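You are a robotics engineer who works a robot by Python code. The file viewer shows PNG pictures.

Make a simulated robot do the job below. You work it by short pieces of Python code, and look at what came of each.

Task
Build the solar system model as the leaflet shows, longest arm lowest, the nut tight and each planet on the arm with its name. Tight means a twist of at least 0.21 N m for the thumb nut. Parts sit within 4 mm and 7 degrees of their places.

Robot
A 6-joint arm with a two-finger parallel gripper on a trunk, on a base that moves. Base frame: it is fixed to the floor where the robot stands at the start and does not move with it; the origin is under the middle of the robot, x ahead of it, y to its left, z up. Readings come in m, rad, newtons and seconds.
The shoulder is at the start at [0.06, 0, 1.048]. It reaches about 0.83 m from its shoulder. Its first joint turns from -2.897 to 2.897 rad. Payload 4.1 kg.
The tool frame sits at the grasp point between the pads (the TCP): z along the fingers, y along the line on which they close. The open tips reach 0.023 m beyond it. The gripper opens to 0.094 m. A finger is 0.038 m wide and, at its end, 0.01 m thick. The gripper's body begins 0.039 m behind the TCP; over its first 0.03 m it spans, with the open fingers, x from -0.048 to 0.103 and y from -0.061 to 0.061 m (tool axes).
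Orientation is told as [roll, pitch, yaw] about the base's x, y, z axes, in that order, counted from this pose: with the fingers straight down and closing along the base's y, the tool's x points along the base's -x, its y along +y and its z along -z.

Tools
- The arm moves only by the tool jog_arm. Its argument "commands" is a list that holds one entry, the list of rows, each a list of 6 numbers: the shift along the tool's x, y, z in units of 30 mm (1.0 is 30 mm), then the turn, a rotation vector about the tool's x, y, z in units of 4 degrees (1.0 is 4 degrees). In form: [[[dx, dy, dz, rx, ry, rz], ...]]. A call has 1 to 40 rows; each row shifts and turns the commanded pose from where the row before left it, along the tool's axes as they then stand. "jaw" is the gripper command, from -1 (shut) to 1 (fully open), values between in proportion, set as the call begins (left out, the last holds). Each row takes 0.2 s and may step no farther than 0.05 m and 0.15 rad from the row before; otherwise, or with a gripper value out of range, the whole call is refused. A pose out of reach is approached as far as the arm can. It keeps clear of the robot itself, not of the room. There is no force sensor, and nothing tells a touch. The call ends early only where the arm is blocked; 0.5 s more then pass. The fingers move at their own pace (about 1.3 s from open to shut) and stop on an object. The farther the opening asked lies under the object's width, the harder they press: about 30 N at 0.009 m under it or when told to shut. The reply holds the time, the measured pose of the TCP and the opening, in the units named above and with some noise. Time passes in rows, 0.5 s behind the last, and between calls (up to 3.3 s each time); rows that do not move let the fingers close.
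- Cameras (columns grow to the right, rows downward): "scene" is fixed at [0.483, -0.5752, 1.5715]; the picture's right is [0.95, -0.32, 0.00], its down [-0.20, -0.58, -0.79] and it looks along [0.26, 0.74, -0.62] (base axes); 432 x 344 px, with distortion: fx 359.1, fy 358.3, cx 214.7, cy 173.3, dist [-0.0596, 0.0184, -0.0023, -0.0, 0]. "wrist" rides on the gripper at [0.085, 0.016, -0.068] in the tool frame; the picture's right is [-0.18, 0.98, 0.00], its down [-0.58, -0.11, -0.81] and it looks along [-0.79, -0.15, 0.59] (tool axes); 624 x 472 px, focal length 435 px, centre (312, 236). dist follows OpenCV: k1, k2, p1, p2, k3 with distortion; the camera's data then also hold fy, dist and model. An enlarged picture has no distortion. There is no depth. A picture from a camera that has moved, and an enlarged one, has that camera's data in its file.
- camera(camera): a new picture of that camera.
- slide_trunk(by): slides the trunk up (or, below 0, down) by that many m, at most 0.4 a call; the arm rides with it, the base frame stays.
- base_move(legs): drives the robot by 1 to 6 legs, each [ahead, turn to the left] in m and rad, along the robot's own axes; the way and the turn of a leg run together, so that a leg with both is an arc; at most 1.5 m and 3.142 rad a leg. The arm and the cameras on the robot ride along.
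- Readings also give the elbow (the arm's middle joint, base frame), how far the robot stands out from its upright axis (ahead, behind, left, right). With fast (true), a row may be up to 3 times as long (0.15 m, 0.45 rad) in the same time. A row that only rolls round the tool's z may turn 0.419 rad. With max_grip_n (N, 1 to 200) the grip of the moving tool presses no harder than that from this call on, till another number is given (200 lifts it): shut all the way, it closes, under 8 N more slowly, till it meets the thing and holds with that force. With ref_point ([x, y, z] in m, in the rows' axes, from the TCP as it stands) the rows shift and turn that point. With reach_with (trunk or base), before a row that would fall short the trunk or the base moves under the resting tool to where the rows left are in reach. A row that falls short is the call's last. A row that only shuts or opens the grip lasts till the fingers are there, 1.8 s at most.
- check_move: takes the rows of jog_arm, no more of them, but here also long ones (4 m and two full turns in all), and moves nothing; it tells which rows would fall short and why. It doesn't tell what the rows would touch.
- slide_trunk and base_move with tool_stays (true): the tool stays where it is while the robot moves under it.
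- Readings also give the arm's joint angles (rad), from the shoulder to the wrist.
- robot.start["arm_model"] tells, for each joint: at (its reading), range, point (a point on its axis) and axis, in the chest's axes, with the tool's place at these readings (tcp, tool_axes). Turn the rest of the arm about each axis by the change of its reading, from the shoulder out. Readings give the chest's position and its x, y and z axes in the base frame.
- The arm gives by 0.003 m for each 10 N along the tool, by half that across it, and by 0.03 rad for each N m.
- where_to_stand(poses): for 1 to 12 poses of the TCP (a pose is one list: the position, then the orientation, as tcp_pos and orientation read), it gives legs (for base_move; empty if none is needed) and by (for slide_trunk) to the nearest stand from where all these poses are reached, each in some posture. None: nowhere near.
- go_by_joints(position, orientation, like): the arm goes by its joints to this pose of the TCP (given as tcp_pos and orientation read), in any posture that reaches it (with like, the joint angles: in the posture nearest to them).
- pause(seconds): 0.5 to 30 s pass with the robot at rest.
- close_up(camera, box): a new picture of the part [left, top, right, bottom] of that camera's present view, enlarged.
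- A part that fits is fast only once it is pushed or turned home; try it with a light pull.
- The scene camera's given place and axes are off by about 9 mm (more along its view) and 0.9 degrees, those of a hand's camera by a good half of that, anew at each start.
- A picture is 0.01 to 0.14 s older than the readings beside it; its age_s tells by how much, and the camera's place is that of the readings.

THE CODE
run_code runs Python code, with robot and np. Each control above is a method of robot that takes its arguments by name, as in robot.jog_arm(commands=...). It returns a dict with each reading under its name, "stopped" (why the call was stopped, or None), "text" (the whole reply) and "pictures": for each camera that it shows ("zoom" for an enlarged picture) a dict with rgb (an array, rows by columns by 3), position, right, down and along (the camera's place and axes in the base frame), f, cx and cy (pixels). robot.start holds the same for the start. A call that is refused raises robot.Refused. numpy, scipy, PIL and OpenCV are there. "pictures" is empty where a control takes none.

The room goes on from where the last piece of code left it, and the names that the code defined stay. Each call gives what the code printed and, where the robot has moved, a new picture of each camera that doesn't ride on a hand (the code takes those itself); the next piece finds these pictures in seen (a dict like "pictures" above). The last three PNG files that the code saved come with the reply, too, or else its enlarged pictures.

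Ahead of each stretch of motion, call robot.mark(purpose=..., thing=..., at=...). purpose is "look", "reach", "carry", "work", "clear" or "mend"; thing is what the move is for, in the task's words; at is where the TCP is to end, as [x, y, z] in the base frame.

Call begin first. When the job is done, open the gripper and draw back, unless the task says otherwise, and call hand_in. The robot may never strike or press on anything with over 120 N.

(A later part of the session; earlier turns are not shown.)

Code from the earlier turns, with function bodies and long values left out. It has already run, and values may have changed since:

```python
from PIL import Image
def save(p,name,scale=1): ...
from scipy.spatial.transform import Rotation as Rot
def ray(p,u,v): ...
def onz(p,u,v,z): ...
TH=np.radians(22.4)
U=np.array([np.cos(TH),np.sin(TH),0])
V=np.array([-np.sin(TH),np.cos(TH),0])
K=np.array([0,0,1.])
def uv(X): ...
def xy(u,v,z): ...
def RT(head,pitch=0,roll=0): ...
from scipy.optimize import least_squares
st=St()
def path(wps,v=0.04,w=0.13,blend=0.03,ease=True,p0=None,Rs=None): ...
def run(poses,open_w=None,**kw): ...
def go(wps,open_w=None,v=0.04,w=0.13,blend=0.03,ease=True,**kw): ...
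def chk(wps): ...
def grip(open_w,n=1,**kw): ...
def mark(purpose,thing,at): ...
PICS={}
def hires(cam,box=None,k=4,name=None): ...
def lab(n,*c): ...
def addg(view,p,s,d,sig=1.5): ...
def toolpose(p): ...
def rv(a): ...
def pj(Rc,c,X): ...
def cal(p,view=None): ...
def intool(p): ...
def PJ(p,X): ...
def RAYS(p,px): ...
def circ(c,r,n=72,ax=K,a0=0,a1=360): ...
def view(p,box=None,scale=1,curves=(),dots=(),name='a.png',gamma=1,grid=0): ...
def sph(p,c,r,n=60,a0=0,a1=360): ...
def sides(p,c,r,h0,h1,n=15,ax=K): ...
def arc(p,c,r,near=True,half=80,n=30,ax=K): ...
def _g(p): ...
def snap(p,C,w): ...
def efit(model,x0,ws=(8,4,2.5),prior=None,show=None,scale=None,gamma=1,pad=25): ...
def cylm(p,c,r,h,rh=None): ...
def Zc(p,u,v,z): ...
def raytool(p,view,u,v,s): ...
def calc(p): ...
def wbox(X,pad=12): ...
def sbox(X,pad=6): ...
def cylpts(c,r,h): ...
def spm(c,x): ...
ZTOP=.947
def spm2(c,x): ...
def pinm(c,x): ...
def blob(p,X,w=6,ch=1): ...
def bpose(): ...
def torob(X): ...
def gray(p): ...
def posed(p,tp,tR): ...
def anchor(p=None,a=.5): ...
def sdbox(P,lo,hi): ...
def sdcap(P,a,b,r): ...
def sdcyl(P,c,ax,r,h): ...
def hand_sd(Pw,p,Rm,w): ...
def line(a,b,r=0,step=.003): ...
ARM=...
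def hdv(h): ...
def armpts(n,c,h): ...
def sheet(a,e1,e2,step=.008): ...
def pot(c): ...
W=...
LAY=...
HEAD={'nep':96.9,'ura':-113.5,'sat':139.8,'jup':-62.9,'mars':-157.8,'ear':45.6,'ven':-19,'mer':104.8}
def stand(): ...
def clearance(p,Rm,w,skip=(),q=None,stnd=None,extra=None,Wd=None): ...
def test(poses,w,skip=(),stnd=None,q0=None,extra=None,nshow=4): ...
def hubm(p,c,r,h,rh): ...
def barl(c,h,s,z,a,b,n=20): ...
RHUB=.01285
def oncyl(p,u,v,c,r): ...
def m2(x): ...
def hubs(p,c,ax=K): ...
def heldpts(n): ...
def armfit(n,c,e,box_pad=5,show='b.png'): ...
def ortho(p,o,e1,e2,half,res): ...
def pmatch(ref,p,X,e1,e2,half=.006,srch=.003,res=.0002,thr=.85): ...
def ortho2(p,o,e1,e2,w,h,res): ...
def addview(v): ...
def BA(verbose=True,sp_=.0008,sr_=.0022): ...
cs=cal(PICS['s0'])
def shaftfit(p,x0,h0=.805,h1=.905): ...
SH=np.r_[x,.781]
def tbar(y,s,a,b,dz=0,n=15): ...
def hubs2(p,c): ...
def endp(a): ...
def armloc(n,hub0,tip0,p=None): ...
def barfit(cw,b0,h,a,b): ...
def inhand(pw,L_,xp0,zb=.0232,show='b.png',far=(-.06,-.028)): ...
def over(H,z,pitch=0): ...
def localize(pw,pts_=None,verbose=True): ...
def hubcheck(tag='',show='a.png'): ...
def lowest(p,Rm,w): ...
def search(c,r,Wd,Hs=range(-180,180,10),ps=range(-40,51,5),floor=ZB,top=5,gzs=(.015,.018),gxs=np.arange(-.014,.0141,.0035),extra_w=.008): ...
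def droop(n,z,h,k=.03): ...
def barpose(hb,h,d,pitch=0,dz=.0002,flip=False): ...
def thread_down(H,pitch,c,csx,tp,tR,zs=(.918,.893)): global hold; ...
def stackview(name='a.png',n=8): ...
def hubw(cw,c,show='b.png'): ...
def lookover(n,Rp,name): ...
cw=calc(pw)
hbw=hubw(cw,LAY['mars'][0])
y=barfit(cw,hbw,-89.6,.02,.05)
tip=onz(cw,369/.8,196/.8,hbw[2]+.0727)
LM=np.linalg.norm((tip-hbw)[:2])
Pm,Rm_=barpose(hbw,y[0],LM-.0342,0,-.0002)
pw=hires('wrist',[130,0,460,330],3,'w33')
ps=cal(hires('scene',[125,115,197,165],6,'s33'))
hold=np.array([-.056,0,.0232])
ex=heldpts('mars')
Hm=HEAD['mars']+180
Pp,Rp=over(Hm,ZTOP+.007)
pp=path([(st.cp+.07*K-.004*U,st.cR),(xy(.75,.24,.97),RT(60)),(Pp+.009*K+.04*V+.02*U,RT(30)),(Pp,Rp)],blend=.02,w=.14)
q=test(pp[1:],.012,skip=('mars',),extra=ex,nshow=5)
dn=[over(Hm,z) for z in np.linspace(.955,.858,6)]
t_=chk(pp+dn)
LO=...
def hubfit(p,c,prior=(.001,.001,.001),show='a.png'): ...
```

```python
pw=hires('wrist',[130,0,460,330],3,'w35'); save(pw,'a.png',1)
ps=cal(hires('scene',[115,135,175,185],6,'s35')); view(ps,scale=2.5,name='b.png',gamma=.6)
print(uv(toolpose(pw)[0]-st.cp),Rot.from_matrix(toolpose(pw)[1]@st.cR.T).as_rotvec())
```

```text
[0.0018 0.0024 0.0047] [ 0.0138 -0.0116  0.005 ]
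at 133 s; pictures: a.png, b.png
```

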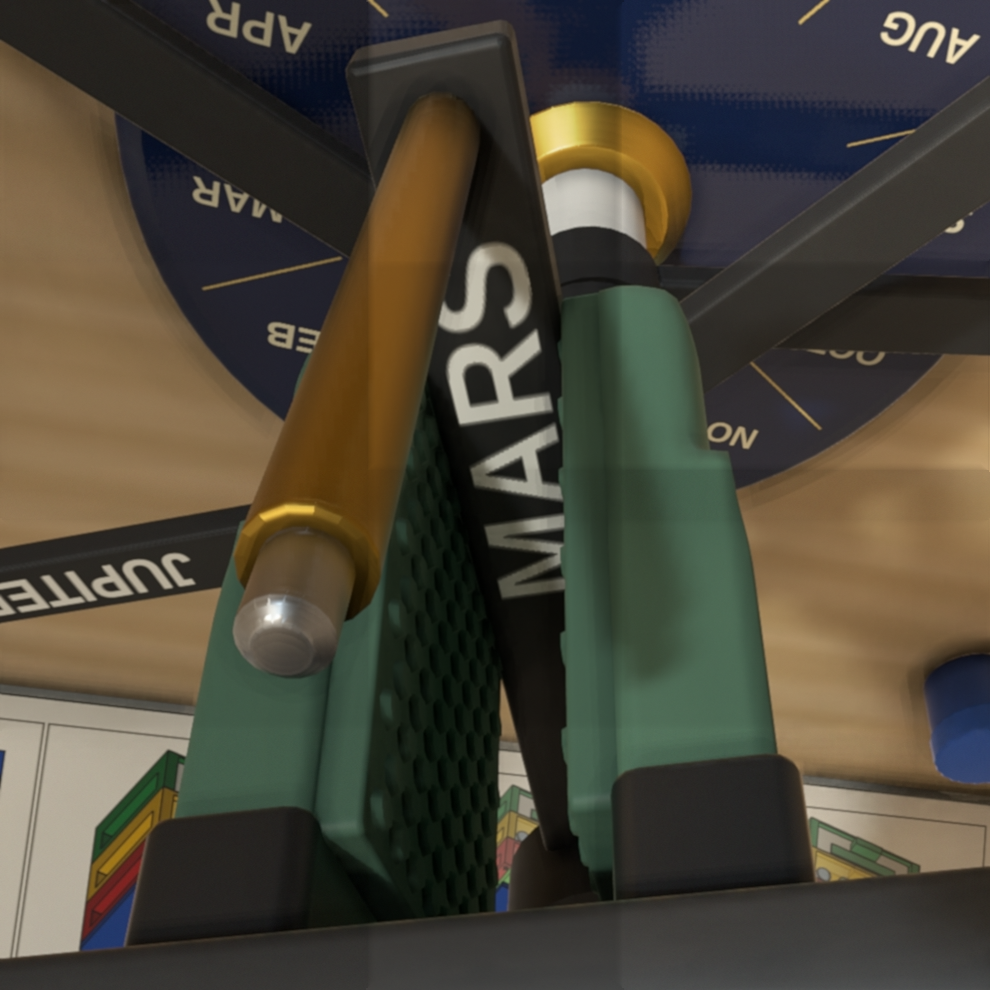

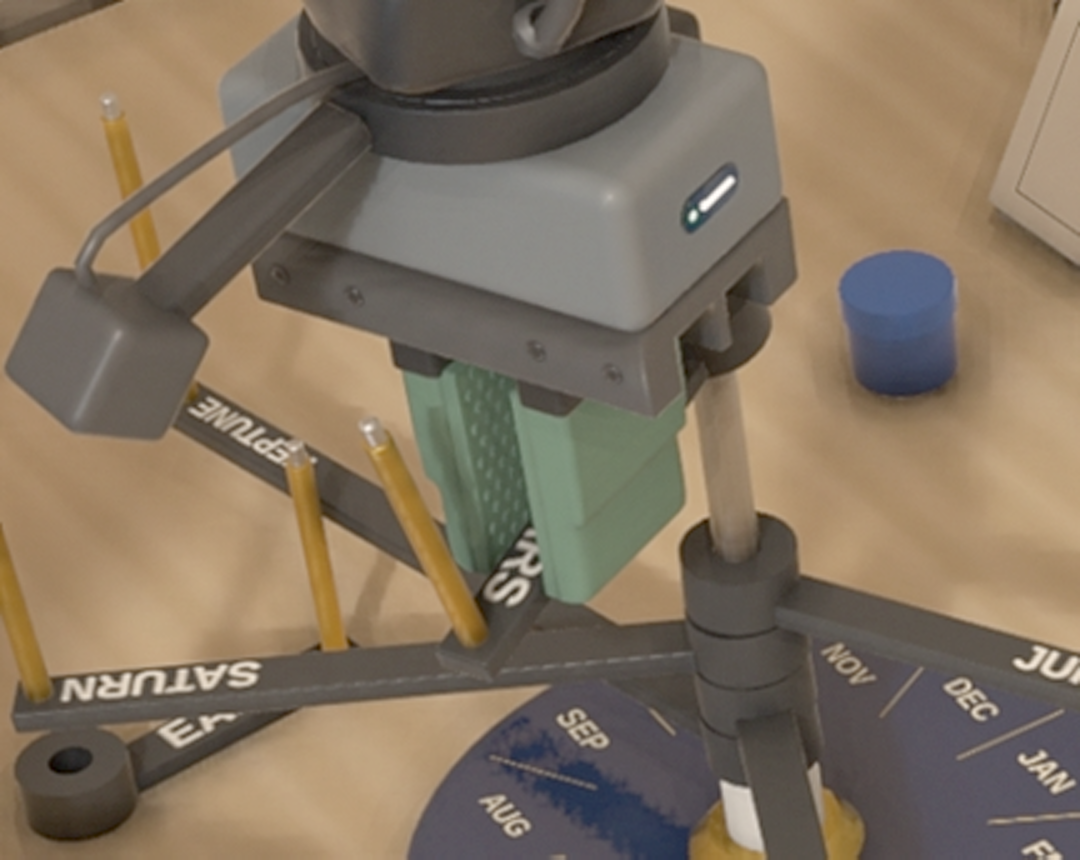

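```python
mark('mend','Mars arm',st.cp+.005*K)
go([(st.cp+.0055*K,st.cR)],v=.004)
pw=hires('wrist',[130,0,460,400],3,'w36'); pt=intool(pw); pt['up']=-K; p33=intool(PICS['w33'])
def postm(p,x,H_=None):
    ax=np.array([np.sin(x[3]),0,-np.cos(x[3])]); b=np.array(x[:3])
    def cc(h,r,near,half):
        c=b+ax*h; d=p['position']-c; d-=ax*(d@ax); d/=np.linalg.norm(d); d=d if near else -d; e=np.cross(ax,d); a=np.radians(np.linspace(-half,half,12)); return c+r*(np.outer(np.cos(a),d)+np.outer(np.sin(a),e))
    return [(p,s) for s in sides(p,b,.003,.012,.06,20,ax)]+[(p,cc(.005,.003,True,70)),(p,cc(x[4],.003,True,60))]
x0=efit(lambda x:postm(p33,x),[.0346,.0006,.0232,0,.0665],ws=(20,8,3),prior=[1,1,.001,.003,1],show=True); i1=efit.im; print('before',x0)
A=[PJ(p33,[.0346,.0006,.0182])[0]]
o,d=ray(pt,440,128); o2,d2=ray(pt,308,548)
def f(x):
    ax=np.array([np.sin(x[2]),0,-np.cos(x[2])]); b=np.array([x[0],.0006,x[1]]); return np.r_[PJ(pt,b+ax*.005)[0]-[441,128],PJ(pt,b+ax*x0[4])[0]-[308,560]]
s=least_squares(f,[.035,.03,.2]); print(s.x,s.fun)
x1=efit(lambda x:postm(pt,np.r_[x,x0[4]]),[s.x[0],.0006,s.x[1],s.x[2]],ws=(20,8,3),show=True); print('now',x1,np.degrees(x1[3]),efit.med)
Image.fromarray(np.hstack([i1[:600],efit.im[:600]]) if min(i1.shape[0],efit.im.shape[0])>=600 else efit.im).save('a.png')
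ps=cal(hires('scene',[115,135,175,185],6,'s36')); view(ps,scale=2.5,name='b.png',gamma=.6)
```

```text
t 133.4 uv [0.6473 0.0966 0.9226] err mm [ 1.9 -0.3  1.2] mrad [ 4.2 -0.   5.6] open 0.0115 q [ 0.599  0.002  0.     2.464  0.005  0.672 -0.536] stop None
before [ 0.0347  0.0006  0.0206 -0.0004  0.0651]
[0.0326 0.0306 0.2258] [ 4.3596 -0.995  -1.0731  0.396 ]
now [0.0335 0.0009 0.0293 0.2338] 13.397895341981817 0.5763395830241986
at 133 s; pictures: scene, a.png, b.png
```

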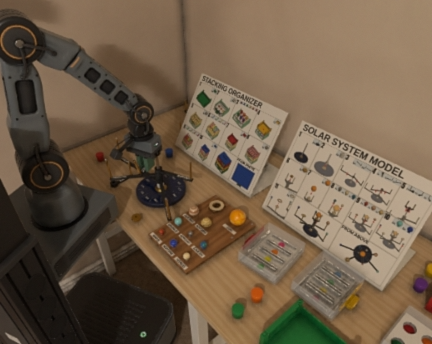

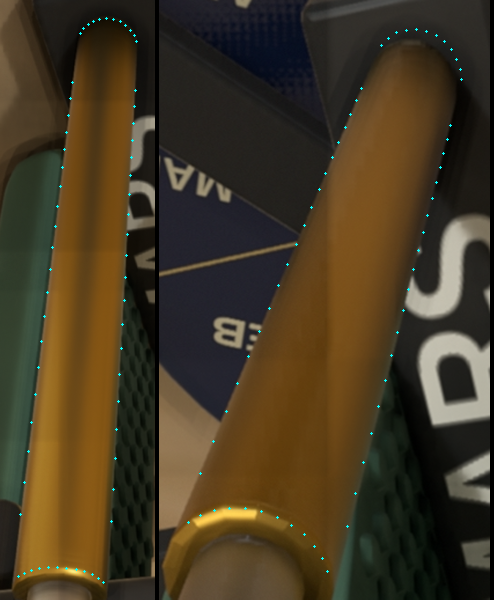

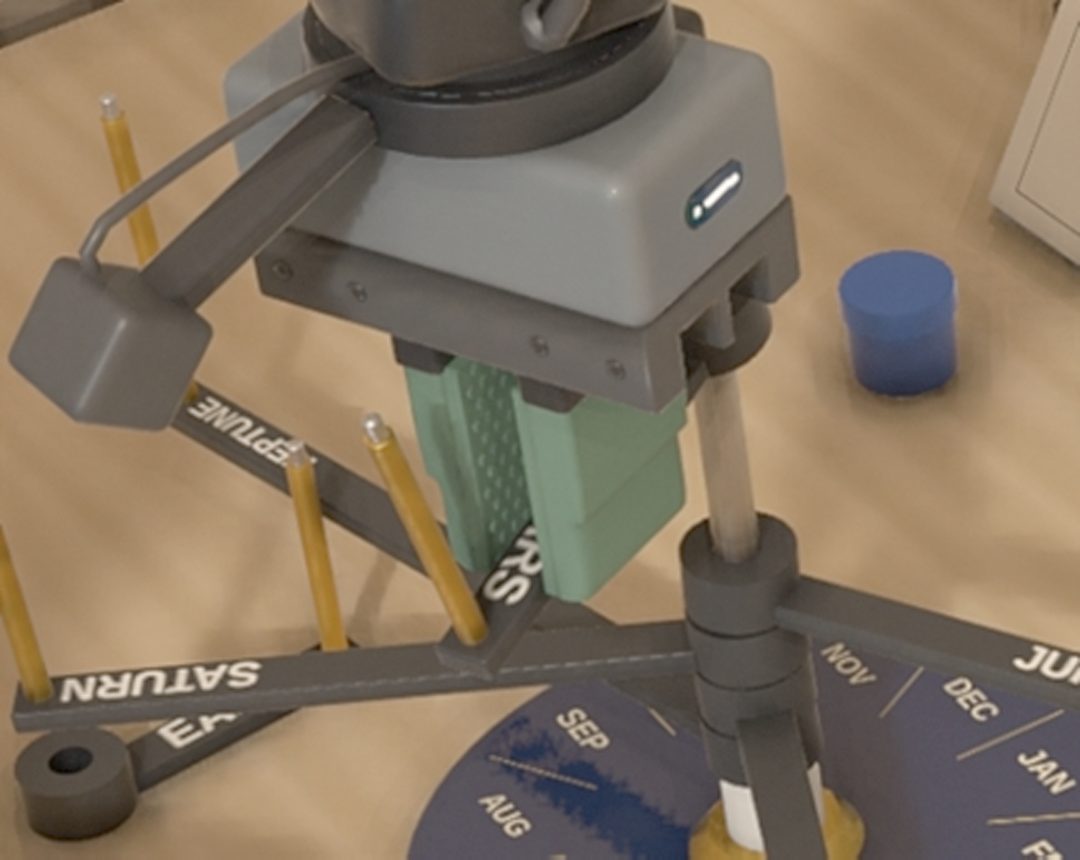

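```python
pw2=hires('wrist',[0,0,624,300],2,'w37'); tp,tR=localize(pw2)
th=13.2; hold=np.array([-.0546,0,.0112]); mid=hold+.007*np.array([np.sin(np.radians(th)),0,-np.cos(np.radians(th))]); print('hub middle off axis',uv(tp+tR@mid-SH)*1e3)
anchor(pw,.3)
z0=(st.cp+st.cR@mid)[2]; pq=[]
for t in (.12,.35,.6,.82,.95,1):
    Rm=RT(Hm,-th*t); pq.append((np.r_[SH[:2],z0+(.922-z0)*t]-Rm@mid,Rm))
test(pq,.012,skip=('mars',),nshow=3); run(pq)
pw=hires('wrist',[0,0,624,330],2,'w38'); save(pw,'b.png'); tp,tR=localize(pw); c=tp+tR@hold; print('hub by hand',uv(c-SH)*1e3)
csx=cal(hires('scene',sbox([c+.03*K,c-.05*K],15),6)); view(csx,scale=2.5,curves=[circ(c+.014*K,RHUB,24),circ(c,RHUB,24)],gamma=.6)
```

```text
localize n 6 med 0.33 vs commanded [2.4046 1.0893 1.0967] [3.3054 0.3718 4.4255]
hub middle off axis [ -0.4851  -0.0363 137.1723]
n 6 ikerr 0.0000 qend [ 0.52  0.08  0.    2.32 -0.12  0.95 -0.37] min|q6| 0.70 q4 2.32..2.44 maxstep 0.07 [(21.7, 'shaft', 'box', 0), (32.4, 'nut', 'plate', 0), (48.6, 'jup', 'finger', 0)]
 t 134.9 uv [0.6487 0.0992 0.9391] err mm [-1.6 -0.   0.7] mrad [ 5.2 -3.9 -1.6] open 0.0115 q [ 0.527  0.08   0.     2.327 -0.12   0.942 -0.374] stop None
localize n 11 med 0.42 vs commanded [ 0.0855  0.4946 -0.411 ] [ 3.5326 -3.8386 -1.1782]
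hub by hand [  0.2218   0.4812 133.8531]
at 135 s; pictures: scene, b.png, a.png
```

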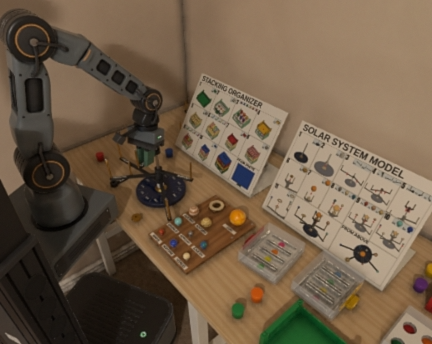

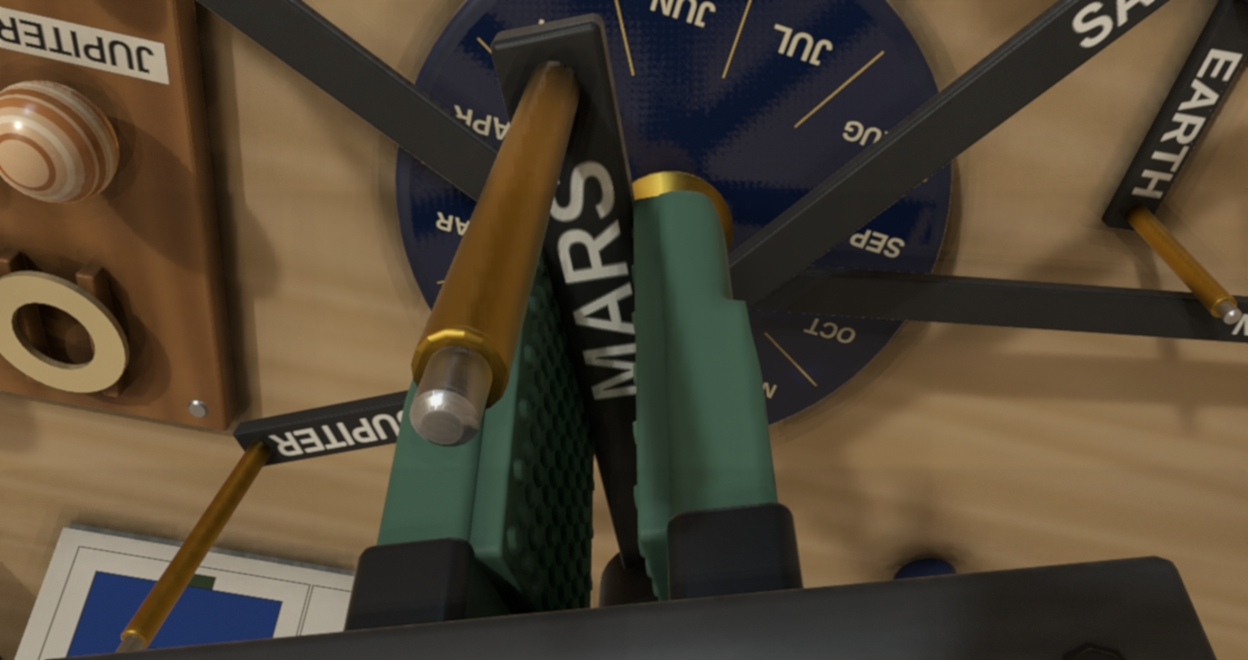

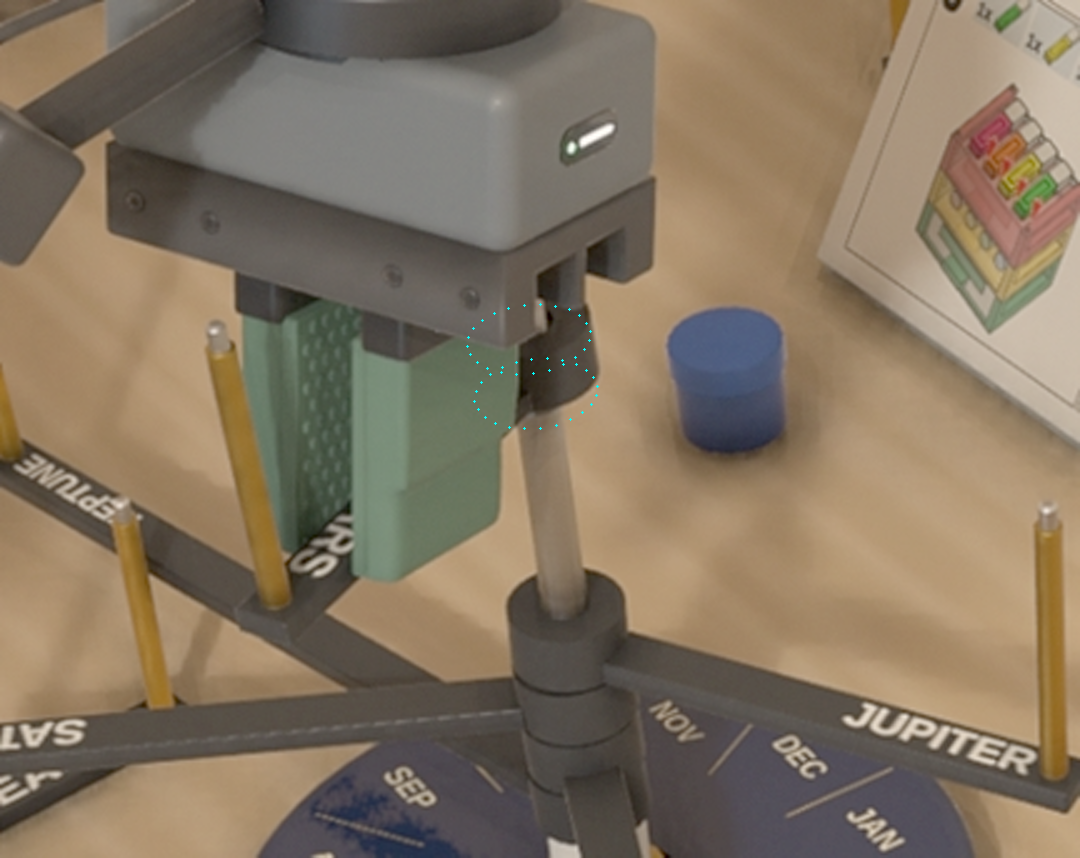

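```python
pw=hires('wrist',[130,0,460,330],3,'w39'); cw=posed(pw,tp,tR); csx=cal(hires('scene',[122,137,170,185],6,'s39'))
def armax(x):
    Rm=Rot.from_euler('z',TH+np.radians(x[3])).as_matrix()@Rot.from_euler('y',np.radians(x[4])).as_matrix()@Rot.from_euler('x',np.radians(x[5])).as_matrix(); return Rm[:,0],Rm[:,2]
def cc(p,c,ax,r,near,half,n=12):
    d=p['position']-c; d=d-ax*(d@ax); d/=np.linalg.norm(d); d=d if near else -d; e=np.cross(ax,d); a=np.radians(np.linspace(-half,half,n)); return c+r*(np.outer(np.cos(a),d)+np.outer(np.sin(a),e))
def mod(x):
    e,k=armax(x); c=x[:3]; b=c+e*.0905
    return [(csx,s) for s in sides(csx,b,.003,.012,.062,20,k)]+[(csx,cc(csx,b+k*.0727,k,.0015,False,70,6)),(csx,cc(csx,b+k*.005,k,.003,True,60,8)),(csx,cc(csx,c,k,RHUB,True,85,20)[11:]),(csx,sides(csx,c,RHUB,.002,.011,8,k)[1])]+[(cw,s) for s in sides(cw,b,.003,.012,.06,20,k)]+[(cw,cc(cw,b+k*x[6],k,.003,True,60))]
xa=efit(mod,[*(c+.0035*K),Hm-180,2.5,0,.0675],ws=(10,6,3,2),prior=[.003,.003,.005,1,10,2,.002],show='a.png',gamma=.6); print(uv(xa[:3]-SH)*1e3,xa[2],xa[3:],efit.med)
view(cw,[440,700,760,990],3,gamma=.5,name='b.png',curves=[circ(xa[:3],RHUB,48),circ(xa[:3]+.014*armax(xa)[1],RHUB,48)])
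```

```text
[  0.4368  -0.3583 139.0624] 0.9200623650367762 [-158.4205    2.5054    0.0984    0.0672] 0.26848026606238107
at 135 s; pictures: a.png, b.png
```

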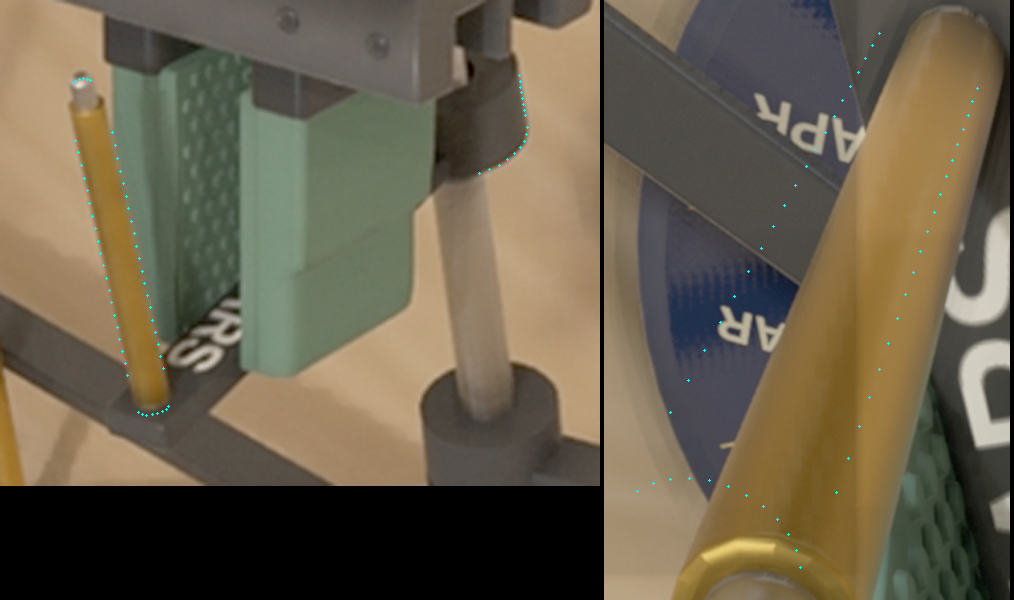

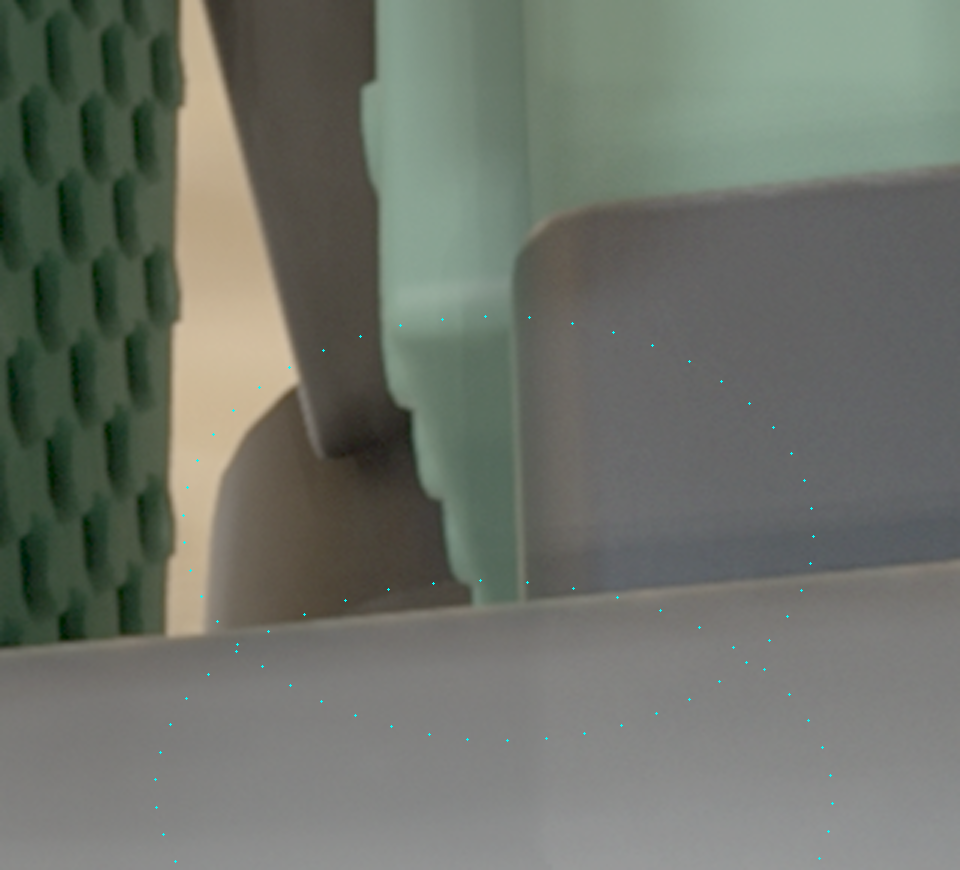

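```python
p39=intool(PICS['w39'])
a=np.hstack([view(p33,[300,40,560,200],2.2,name=None,gamma=.6),view(p39,[320,0,580,160],2.2,name=None,gamma=.6)])
b=np.hstack([view(p33,[470,700,730,860],2.2,name=None,gamma=.5),view(p39,[470,770,730,930],2.2,name=None,gamma=.5)])
c_=np.hstack([view(p33,[260,830,520,990],2.2,name=None,gamma=.8),view(p39,[190,480,450,640],2.2,name=None,gamma=.8)])
Image.fromarray(np.vstack([a,b,c_])).save('a.png')
```

```text
at 135 s; pictures: a.png
```

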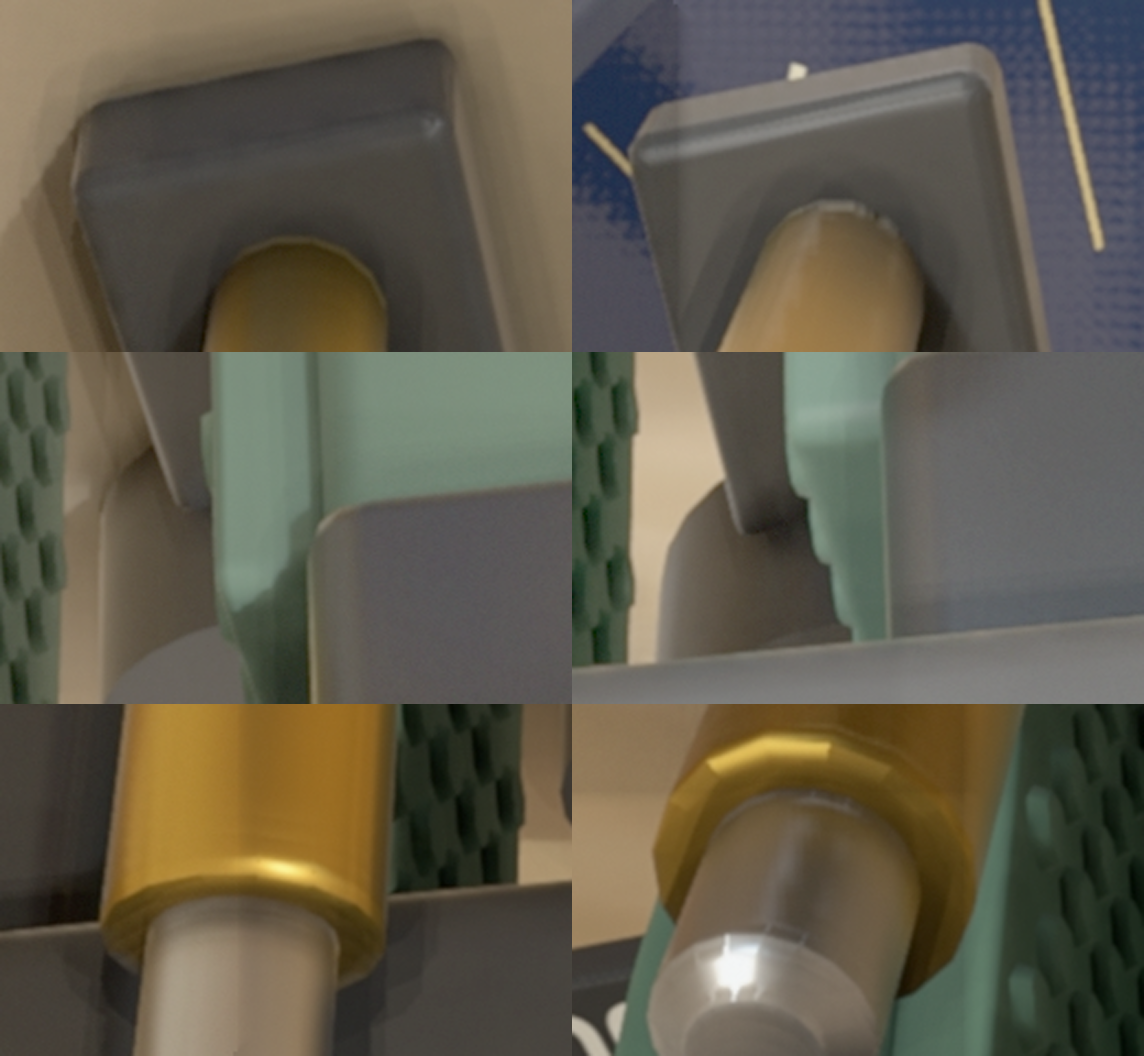

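```python
import inspect
print(ARM,LAY,HEAD,hold,Hm, uv(st.cp), st.q)
print(list(PICS.keys()))
pw=hires('wrist',[0,0,624,472],2,'p40'); save(pw,'b.png')
c=np.r_[SH[:2],.92]
csx=cal(hires('scene',sbox([c+.06*K,c-.08*K,c+hdv(HEAD['mars'])*.1,c+hdv(HEAD['mars'])*.1+.08*K],8),6,'s40')); view(csx,scale=2,gamma=.7,name='a.png')
```

```text
{'nep': (0.21575830050975608, np.float64(0.09067264266422914)), 'ura': (0.1907, 0.0863), 'sat': (0.156, 0.0823), 'jup': (0.1165, 0.077), 'mars': (0.0905, 0.0727), 'ear': (0.0722, 0.0673), 'ven': (0.054, 0.062), 'mer': (0.035, 0.057)} {'nep': (array([0.3026, 0.7156, 0.759 ]), -0.7), 'ura': (array([0.768 , 0.8514, 0.759 ]), 179.6), 'jup': (array([0.7814, 0.7799, 0.759 ]), 178.6), 'mars': (array([0.6317, 0.7051, 0.759 ]), -89.6), 'sat': (array([0.751, 0.367, 0.759]), 89.7), 'ear': (array([0.4503, 0.461 , 0.759 ]), 3.0), 'ven': (array([0.8432, 0.8408, 0.759 ]), 83), 'mer': (array([0.7939, 0.7112, 0.759 ]), 146)} {'nep': 96.9, 'ura': -115.7, 'sat': 143, 'jup': -62.9, 'mars': -157.8, 'ear': 45.6, 'ven': -19, 'mer': 104.8} [-0.0546  0.      0.0112] 22.19999999999999 [0.6503 0.0992 0.9384] [ 0.527  0.08   0.     2.327 -0.12   0.942 -0.374]
['w0', 's0', 's0g', 'w1', 's1', 'w2', 's2g', 'w3', 's3g', 'w4', 'w5', 'w6', 's6', 'w7', 's7', 'w8', 's8', 'w9', 'w10', 's10', 's11', 's12', 'w12', 's_nep', 'w13', 's13', 'w14', 'w15', 's15', 'w16', 's16', 'w17', 's17', 's18', 'w18', 's19', 'w19', 'w20', 'w21', 'w22', 's22', 'w23', 's23', 'w24', 's24', 'w25', 'w26', 'w27', 's27', 'w28', 's28', 'w29', 'w30', 's30', 'w31', 'w32', 'w33', 's33', 'w34', 'w35', 's35', 'w36', 's36', 'w37', 'w38', 'w39', 's39']
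at 135 s; pictures: b.png, a.png
```

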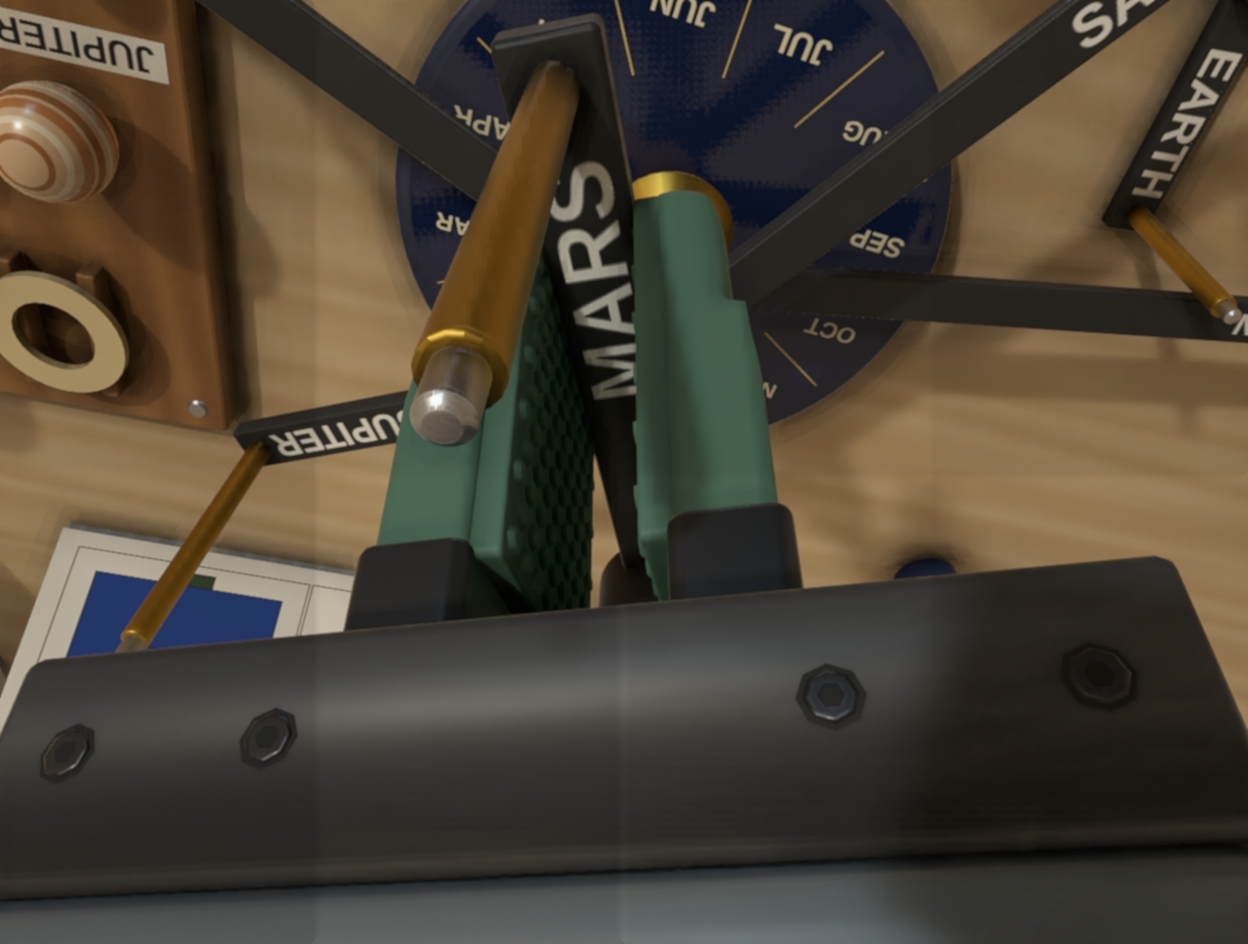

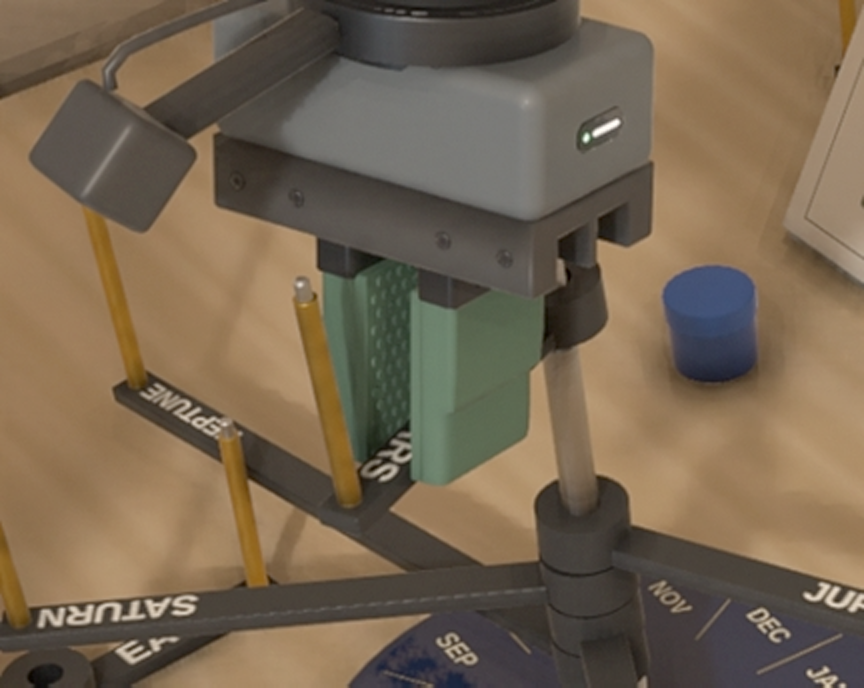

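```python
p33=intool(PICS['w33']); p40=intool(PICS['p40'])
print(p33['rgb'].shape,p40['rgb'].shape,p33['f'],p40['f'],p33['cx'],p33['cy'],p40['cx'],p40['cy'])
a=view(p33,[200,0,800,944],1,name=None); b=view(p40,[200,0,800,944],1,name=None)
Image.fromarray(np.hstack([a,b])).save('a.png')
```

```text
(990, 990, 3) (944, 1248, 3) 1304.4 869.6 546.109333537848 708.0 624.0 472.0
at 135 s; pictures: a.png
```

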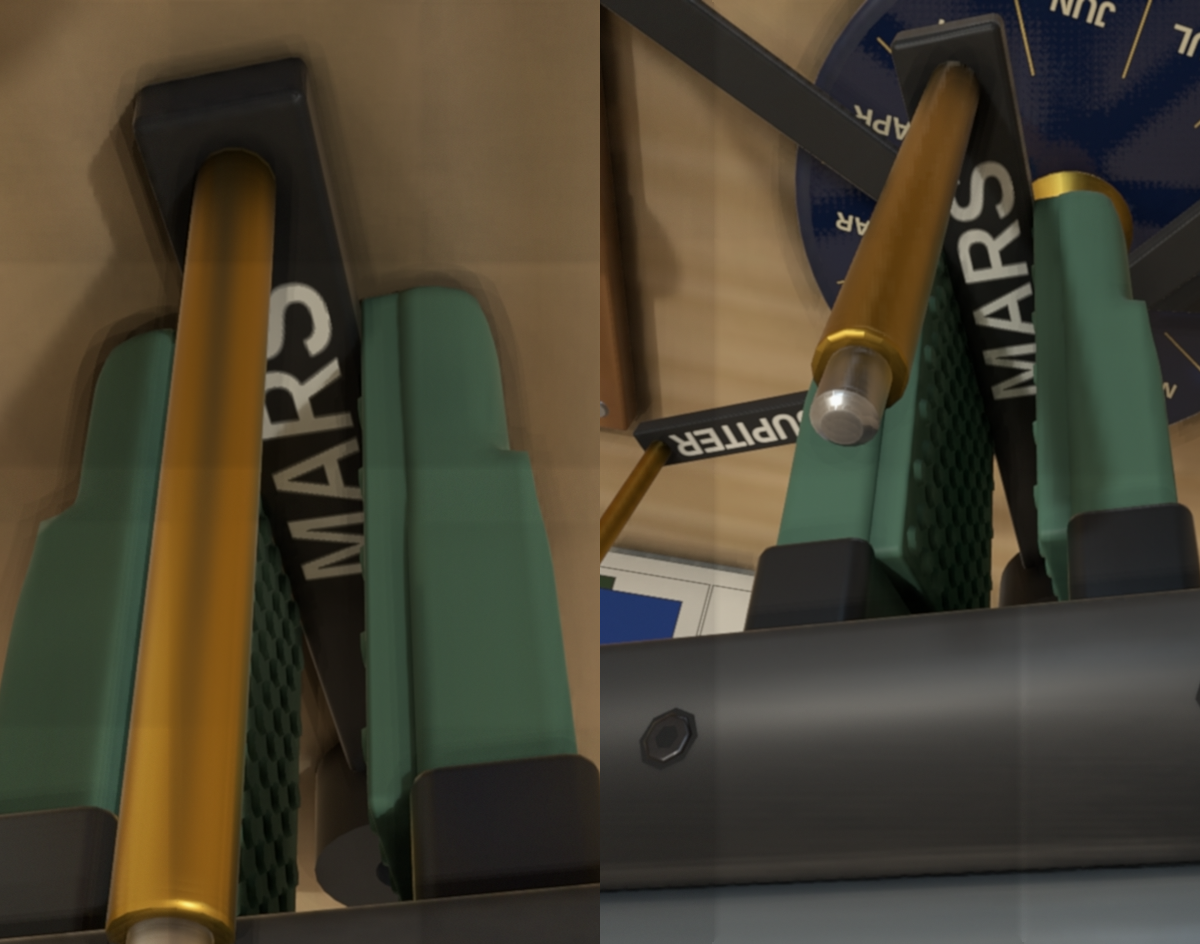

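```python
p39=intool(PICS['w39']); print(p39['rgb'].shape,p39['f'],p39['cx'],p39['cy'])
A33=np.array([(339,125),(497,97),(435,148),(554,771),(373,903)],float); A39=np.array([(356,69),(501,40),(440,92),(548,851),(293,496)],float)
h0=np.array([-0.056,0,0.0232])
def bp(p,a,z):
    d=p['along']+p['right']*(a[0]-p['cx'])/p['f']+p['down']*(a[1]-p['cy'])/p['f']; return p['position']+d*(z-p['position'][2])/d[2]
Xs=np.array([bp(p33,a,h0[2]-.005) for a in A33[:4]]); print(Xs-h0)
# ring near edge: at x = post x + 3mm
a=A33[4]; d=p33['along']+p33['right']*(a[0]-p33['cx'])/p33['f']+p33['down']*(a[1]-p33['cy'])/p33['f']; Xr=p33['position']+d*(Xs[2][0]-p33['position'][0])/d[0]; print('ring',Xr-h0)
Xs=np.vstack([Xs,Xr])
def mv(x,X): return (X-h0)@rv([x[4],x[0],x[5]]).T+h0+[x[1],x[3],x[2]]
s=least_squares(lambda x:np.r_[(PJ(p39,mv(x,Xs))-A39).ravel()/2,x[3]/.0003,x[4]/.01,x[5]/.005],np.zeros(6),x_scale=[.01,.001,.001,.001,.01,.01]); print(np.degrees(s.x[[0,4,5]]),s.x[1:4]*1e3,s.fun.round(1))
print('hold now',mv(s.x,h0[None]), uv(st.cp+st.cR@mv(s.x,h0[None])[0]-SH)*1e3)
```

```text
(990, 990, 3) 1304.4 546.109333537848 708.0
[[ 0.0954 -0.0055 -0.005 ]
 [ 0.0952  0.0062 -0.005 ]
 [ 0.0923  0.0009 -0.005 ]
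 [ 0.0097 -0.0059 -0.005 ]]
ring [ 0.0923  0.0012 -0.0673]
[-14.7022   0.4115   0.167 ] [  1.353  -15.2763  -0.1696] [-1.6 -0.8  0.4  0.2  1.2  1.   0.9 -0.3 -0.1 -0.1 -0.6  0.7  0.6]
hold now [[-0.0546 -0.0002  0.0079]] [  0.7992   0.143  137.179 ]
at 135 s; pictures: none, as the robot has not moved
```

```python
hold=np.array([-0.0546,-0.0002,0.0079]); slipx=s.x.copy()
for i in range(2):
    pw=hires('wrist',[0,0,624,300],2); tp,tR=localize(pw); print('hub by hand',uv(tp+tR@hold-SH)*1e3, 'arm up axis',uv(tR@rv([slipx[4],slipx[0],slipx[5]])@[0,0,-1]))
c=st.cp+st.cR@hold
p=cal(hires('scene',sbox([c+.04*K,c-.06*K],15),6))
xh=hubfit(p,c,show='b.png'); print(uv(xh-SH)*1e3,'lat',(xh-SH)@hdv(-30)*1e3,'shaft',shaftfit(p,SH,.885,.905)*1e3)
view(p,sbox([c],1) and [*(PJ(p,c)[0]-[90,110]),*(PJ(p,c)[0]+[90,110])],5,gamma=.6,name='a.png')
```

```text
localize n 8 med 0.29 vs commanded [ 0.2642  0.4602 -0.4211] [ 3.4133 -2.5959 -2.1058]
hub by hand [  1.1521   0.5028 137.0098] arm up axis [-0.0308 -0.0051  0.9995]
localize n 8 med 0.29 vs commanded [ 0.267   0.4572 -0.4213] [ 3.4163 -2.5879 -2.0924]
hub by hand [  1.1545   0.5005 137.0093] arm up axis [-0.0308 -0.0051  0.9995]
[  0.6251   0.2634 138.1313] lat 0.4096729549612086 shaft -0.05032753426725647
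at 135 s; pictures: b.png, a.png
```

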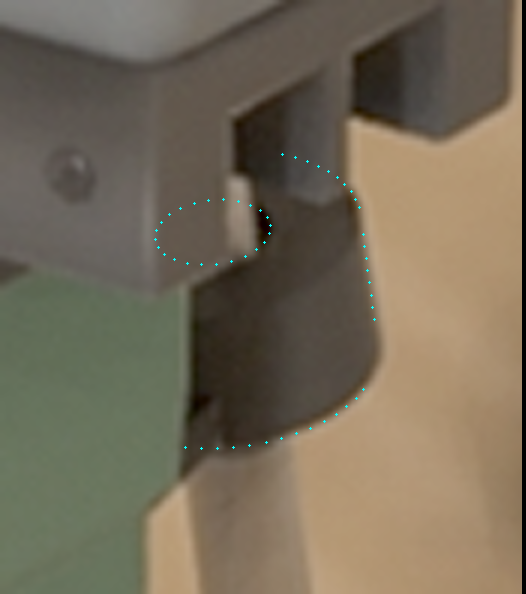

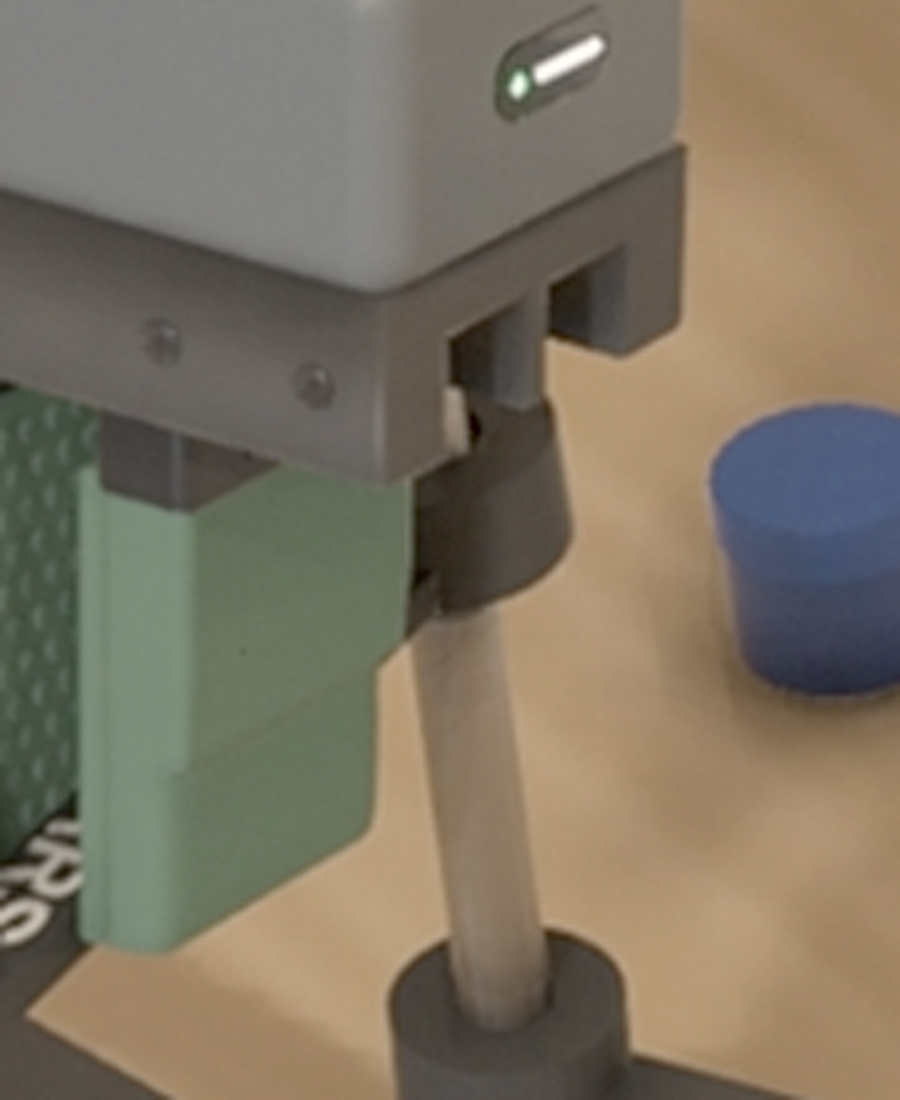

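```python
st.cp,st.cR=tp,tR
hold=st.cR.T@((tp+tR@hold+xh)/2-st.cp)
Pm=-14.8
P1,R1=over(Hm,.916,Pm); P2,_=over(Hm,.9095,Pm)
mark('mend','Mars arm',P2)
go([(P1,R1),(P2,R1)],v=.003,w=.012,blend=.001)
c=st.cp+st.cR@hold
p=cal(hires('scene',sbox([c+.04*K,c-.06*K],15),6))
xh=hubfit(p,c,show='b.png'); print(uv(xh-SH)*1e3,'lat',(xh-SH)@hdv(-30)*1e3,'shaft',shaftfit(p,SH,.875,.89)*1e3)
view(p,[*(PJ(p,c)[0]-[90,110]),*(PJ(p,c)[0]+[90,110])],5,gamma=.6,name='a.png')
```

```text
t 136.4 uv [0.6509 0.0989 0.9323] err mm [ 0.6 -0.5  1.8] mrad [ 8.6 -7.4 -0.7] open 0.0116 q [ 0.52   0.105  0.     2.32  -0.133  0.944 -0.36 ] stop None
[  0.0201   0.0302 133.3184] lat 0.0022459154923679626 shaft -0.009822194512616445
at 136 s; pictures: scene, b.png, a.png
```

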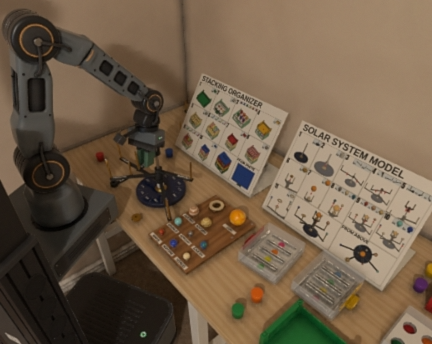

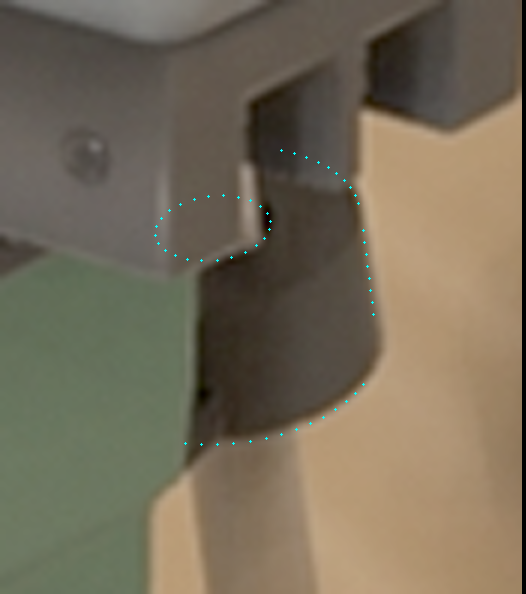

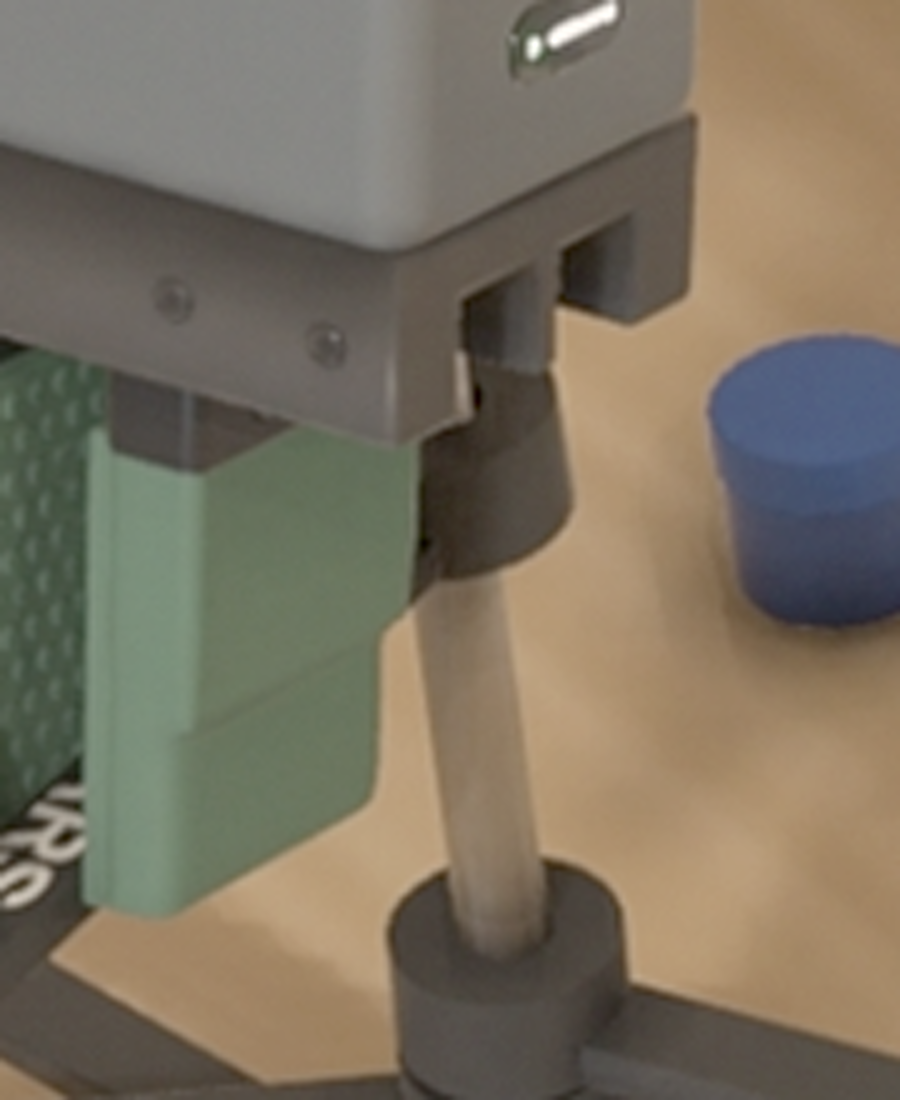

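```python
pw=hires('wrist',[0,0,624,300],2,'w41'); tp,tR=localize(pw); print('hub by hand',uv(tp+tR@hold-SH)*1e3, 'arm up axis',uv(tR@rv([slipx[4],slipx[0],slipx[5]])@[0,0,-1]))
a=view(PICS['p40'],[350,0,800,620],1.5,name=None); b=view(pw,[350,0,800,620],1.5,name=None); print(pw['cx'],pw['cy'],a.shape,b.shape)
n=min(a.shape[0],b.shape[0]); Image.fromarray(np.hstack([a[:n],b[:n]])).save('a.png')
# earlier picture of the bare shaft
s35=cal(PICS['s35']) ; print([ (k,PICS[k]['rgb'].shape) for k in PICS if k.startswith('s')])
view(cs,[*(PJ(cs,np.r_[SH[:2],.92])[0]-[50,80]),*(PJ(cs,np.r_[SH[:2],.92])[0]+[50,60])],7,curves=[circ(np.r_[SH[:2],.912],.005,16)],gamma=.8,name='b.png'); print(cs['f'])
```

```text
localize n 8 med 0.48 vs commanded [0.4158 0.4387 2.5275] [ 6.1743 -5.8594 -0.4737]
hub by hand [  0.5864   0.4887 131.4578] arm up axis [-0.009   0.0041  1.    ]
624.0 472.0 (930, 675, 3) (900, 675, 3)
[('s0', (1382, 1416, 3)), ('s0g', (581, 435, 3)), ('s1', (387, 433, 3)), ('s2g', (344, 432, 3)), ('s3g', (344, 432, 3)), ('s6', (344, 432, 3)), ('s7', (343, 432, 3)), ('s8', (344, 432, 3)), ('s10', (516, 679, 3)), ('s11', (388, 598, 3)), ('s12', (491, 601, 3)), ('s_nep', (344, 432, 3)), ('s13', (360, 432, 3)), ('s15', (344, 432, 3)), ('s16', (344, 432, 3)), ('s17', (427, 432, 3)), ('s18', (343, 431, 3)), ('s19', (344, 431, 3)), ('s22', (343, 432, 3)), ('s23', (343, 432, 3)), ('s24', (344, 432, 3)), ('s27', (344, 432, 3)), ('s28', (344, 444, 3)), ('s30', (343, 432, 3)), ('s33', (344, 432, 3)), ('s35', (344, 432, 3)), ('s36', (344, 432, 3)), ('s39', (344, 432, 3)), ('s40', (344, 432, 3))]
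2106.75
at 136 s; pictures: a.png, b.png
```

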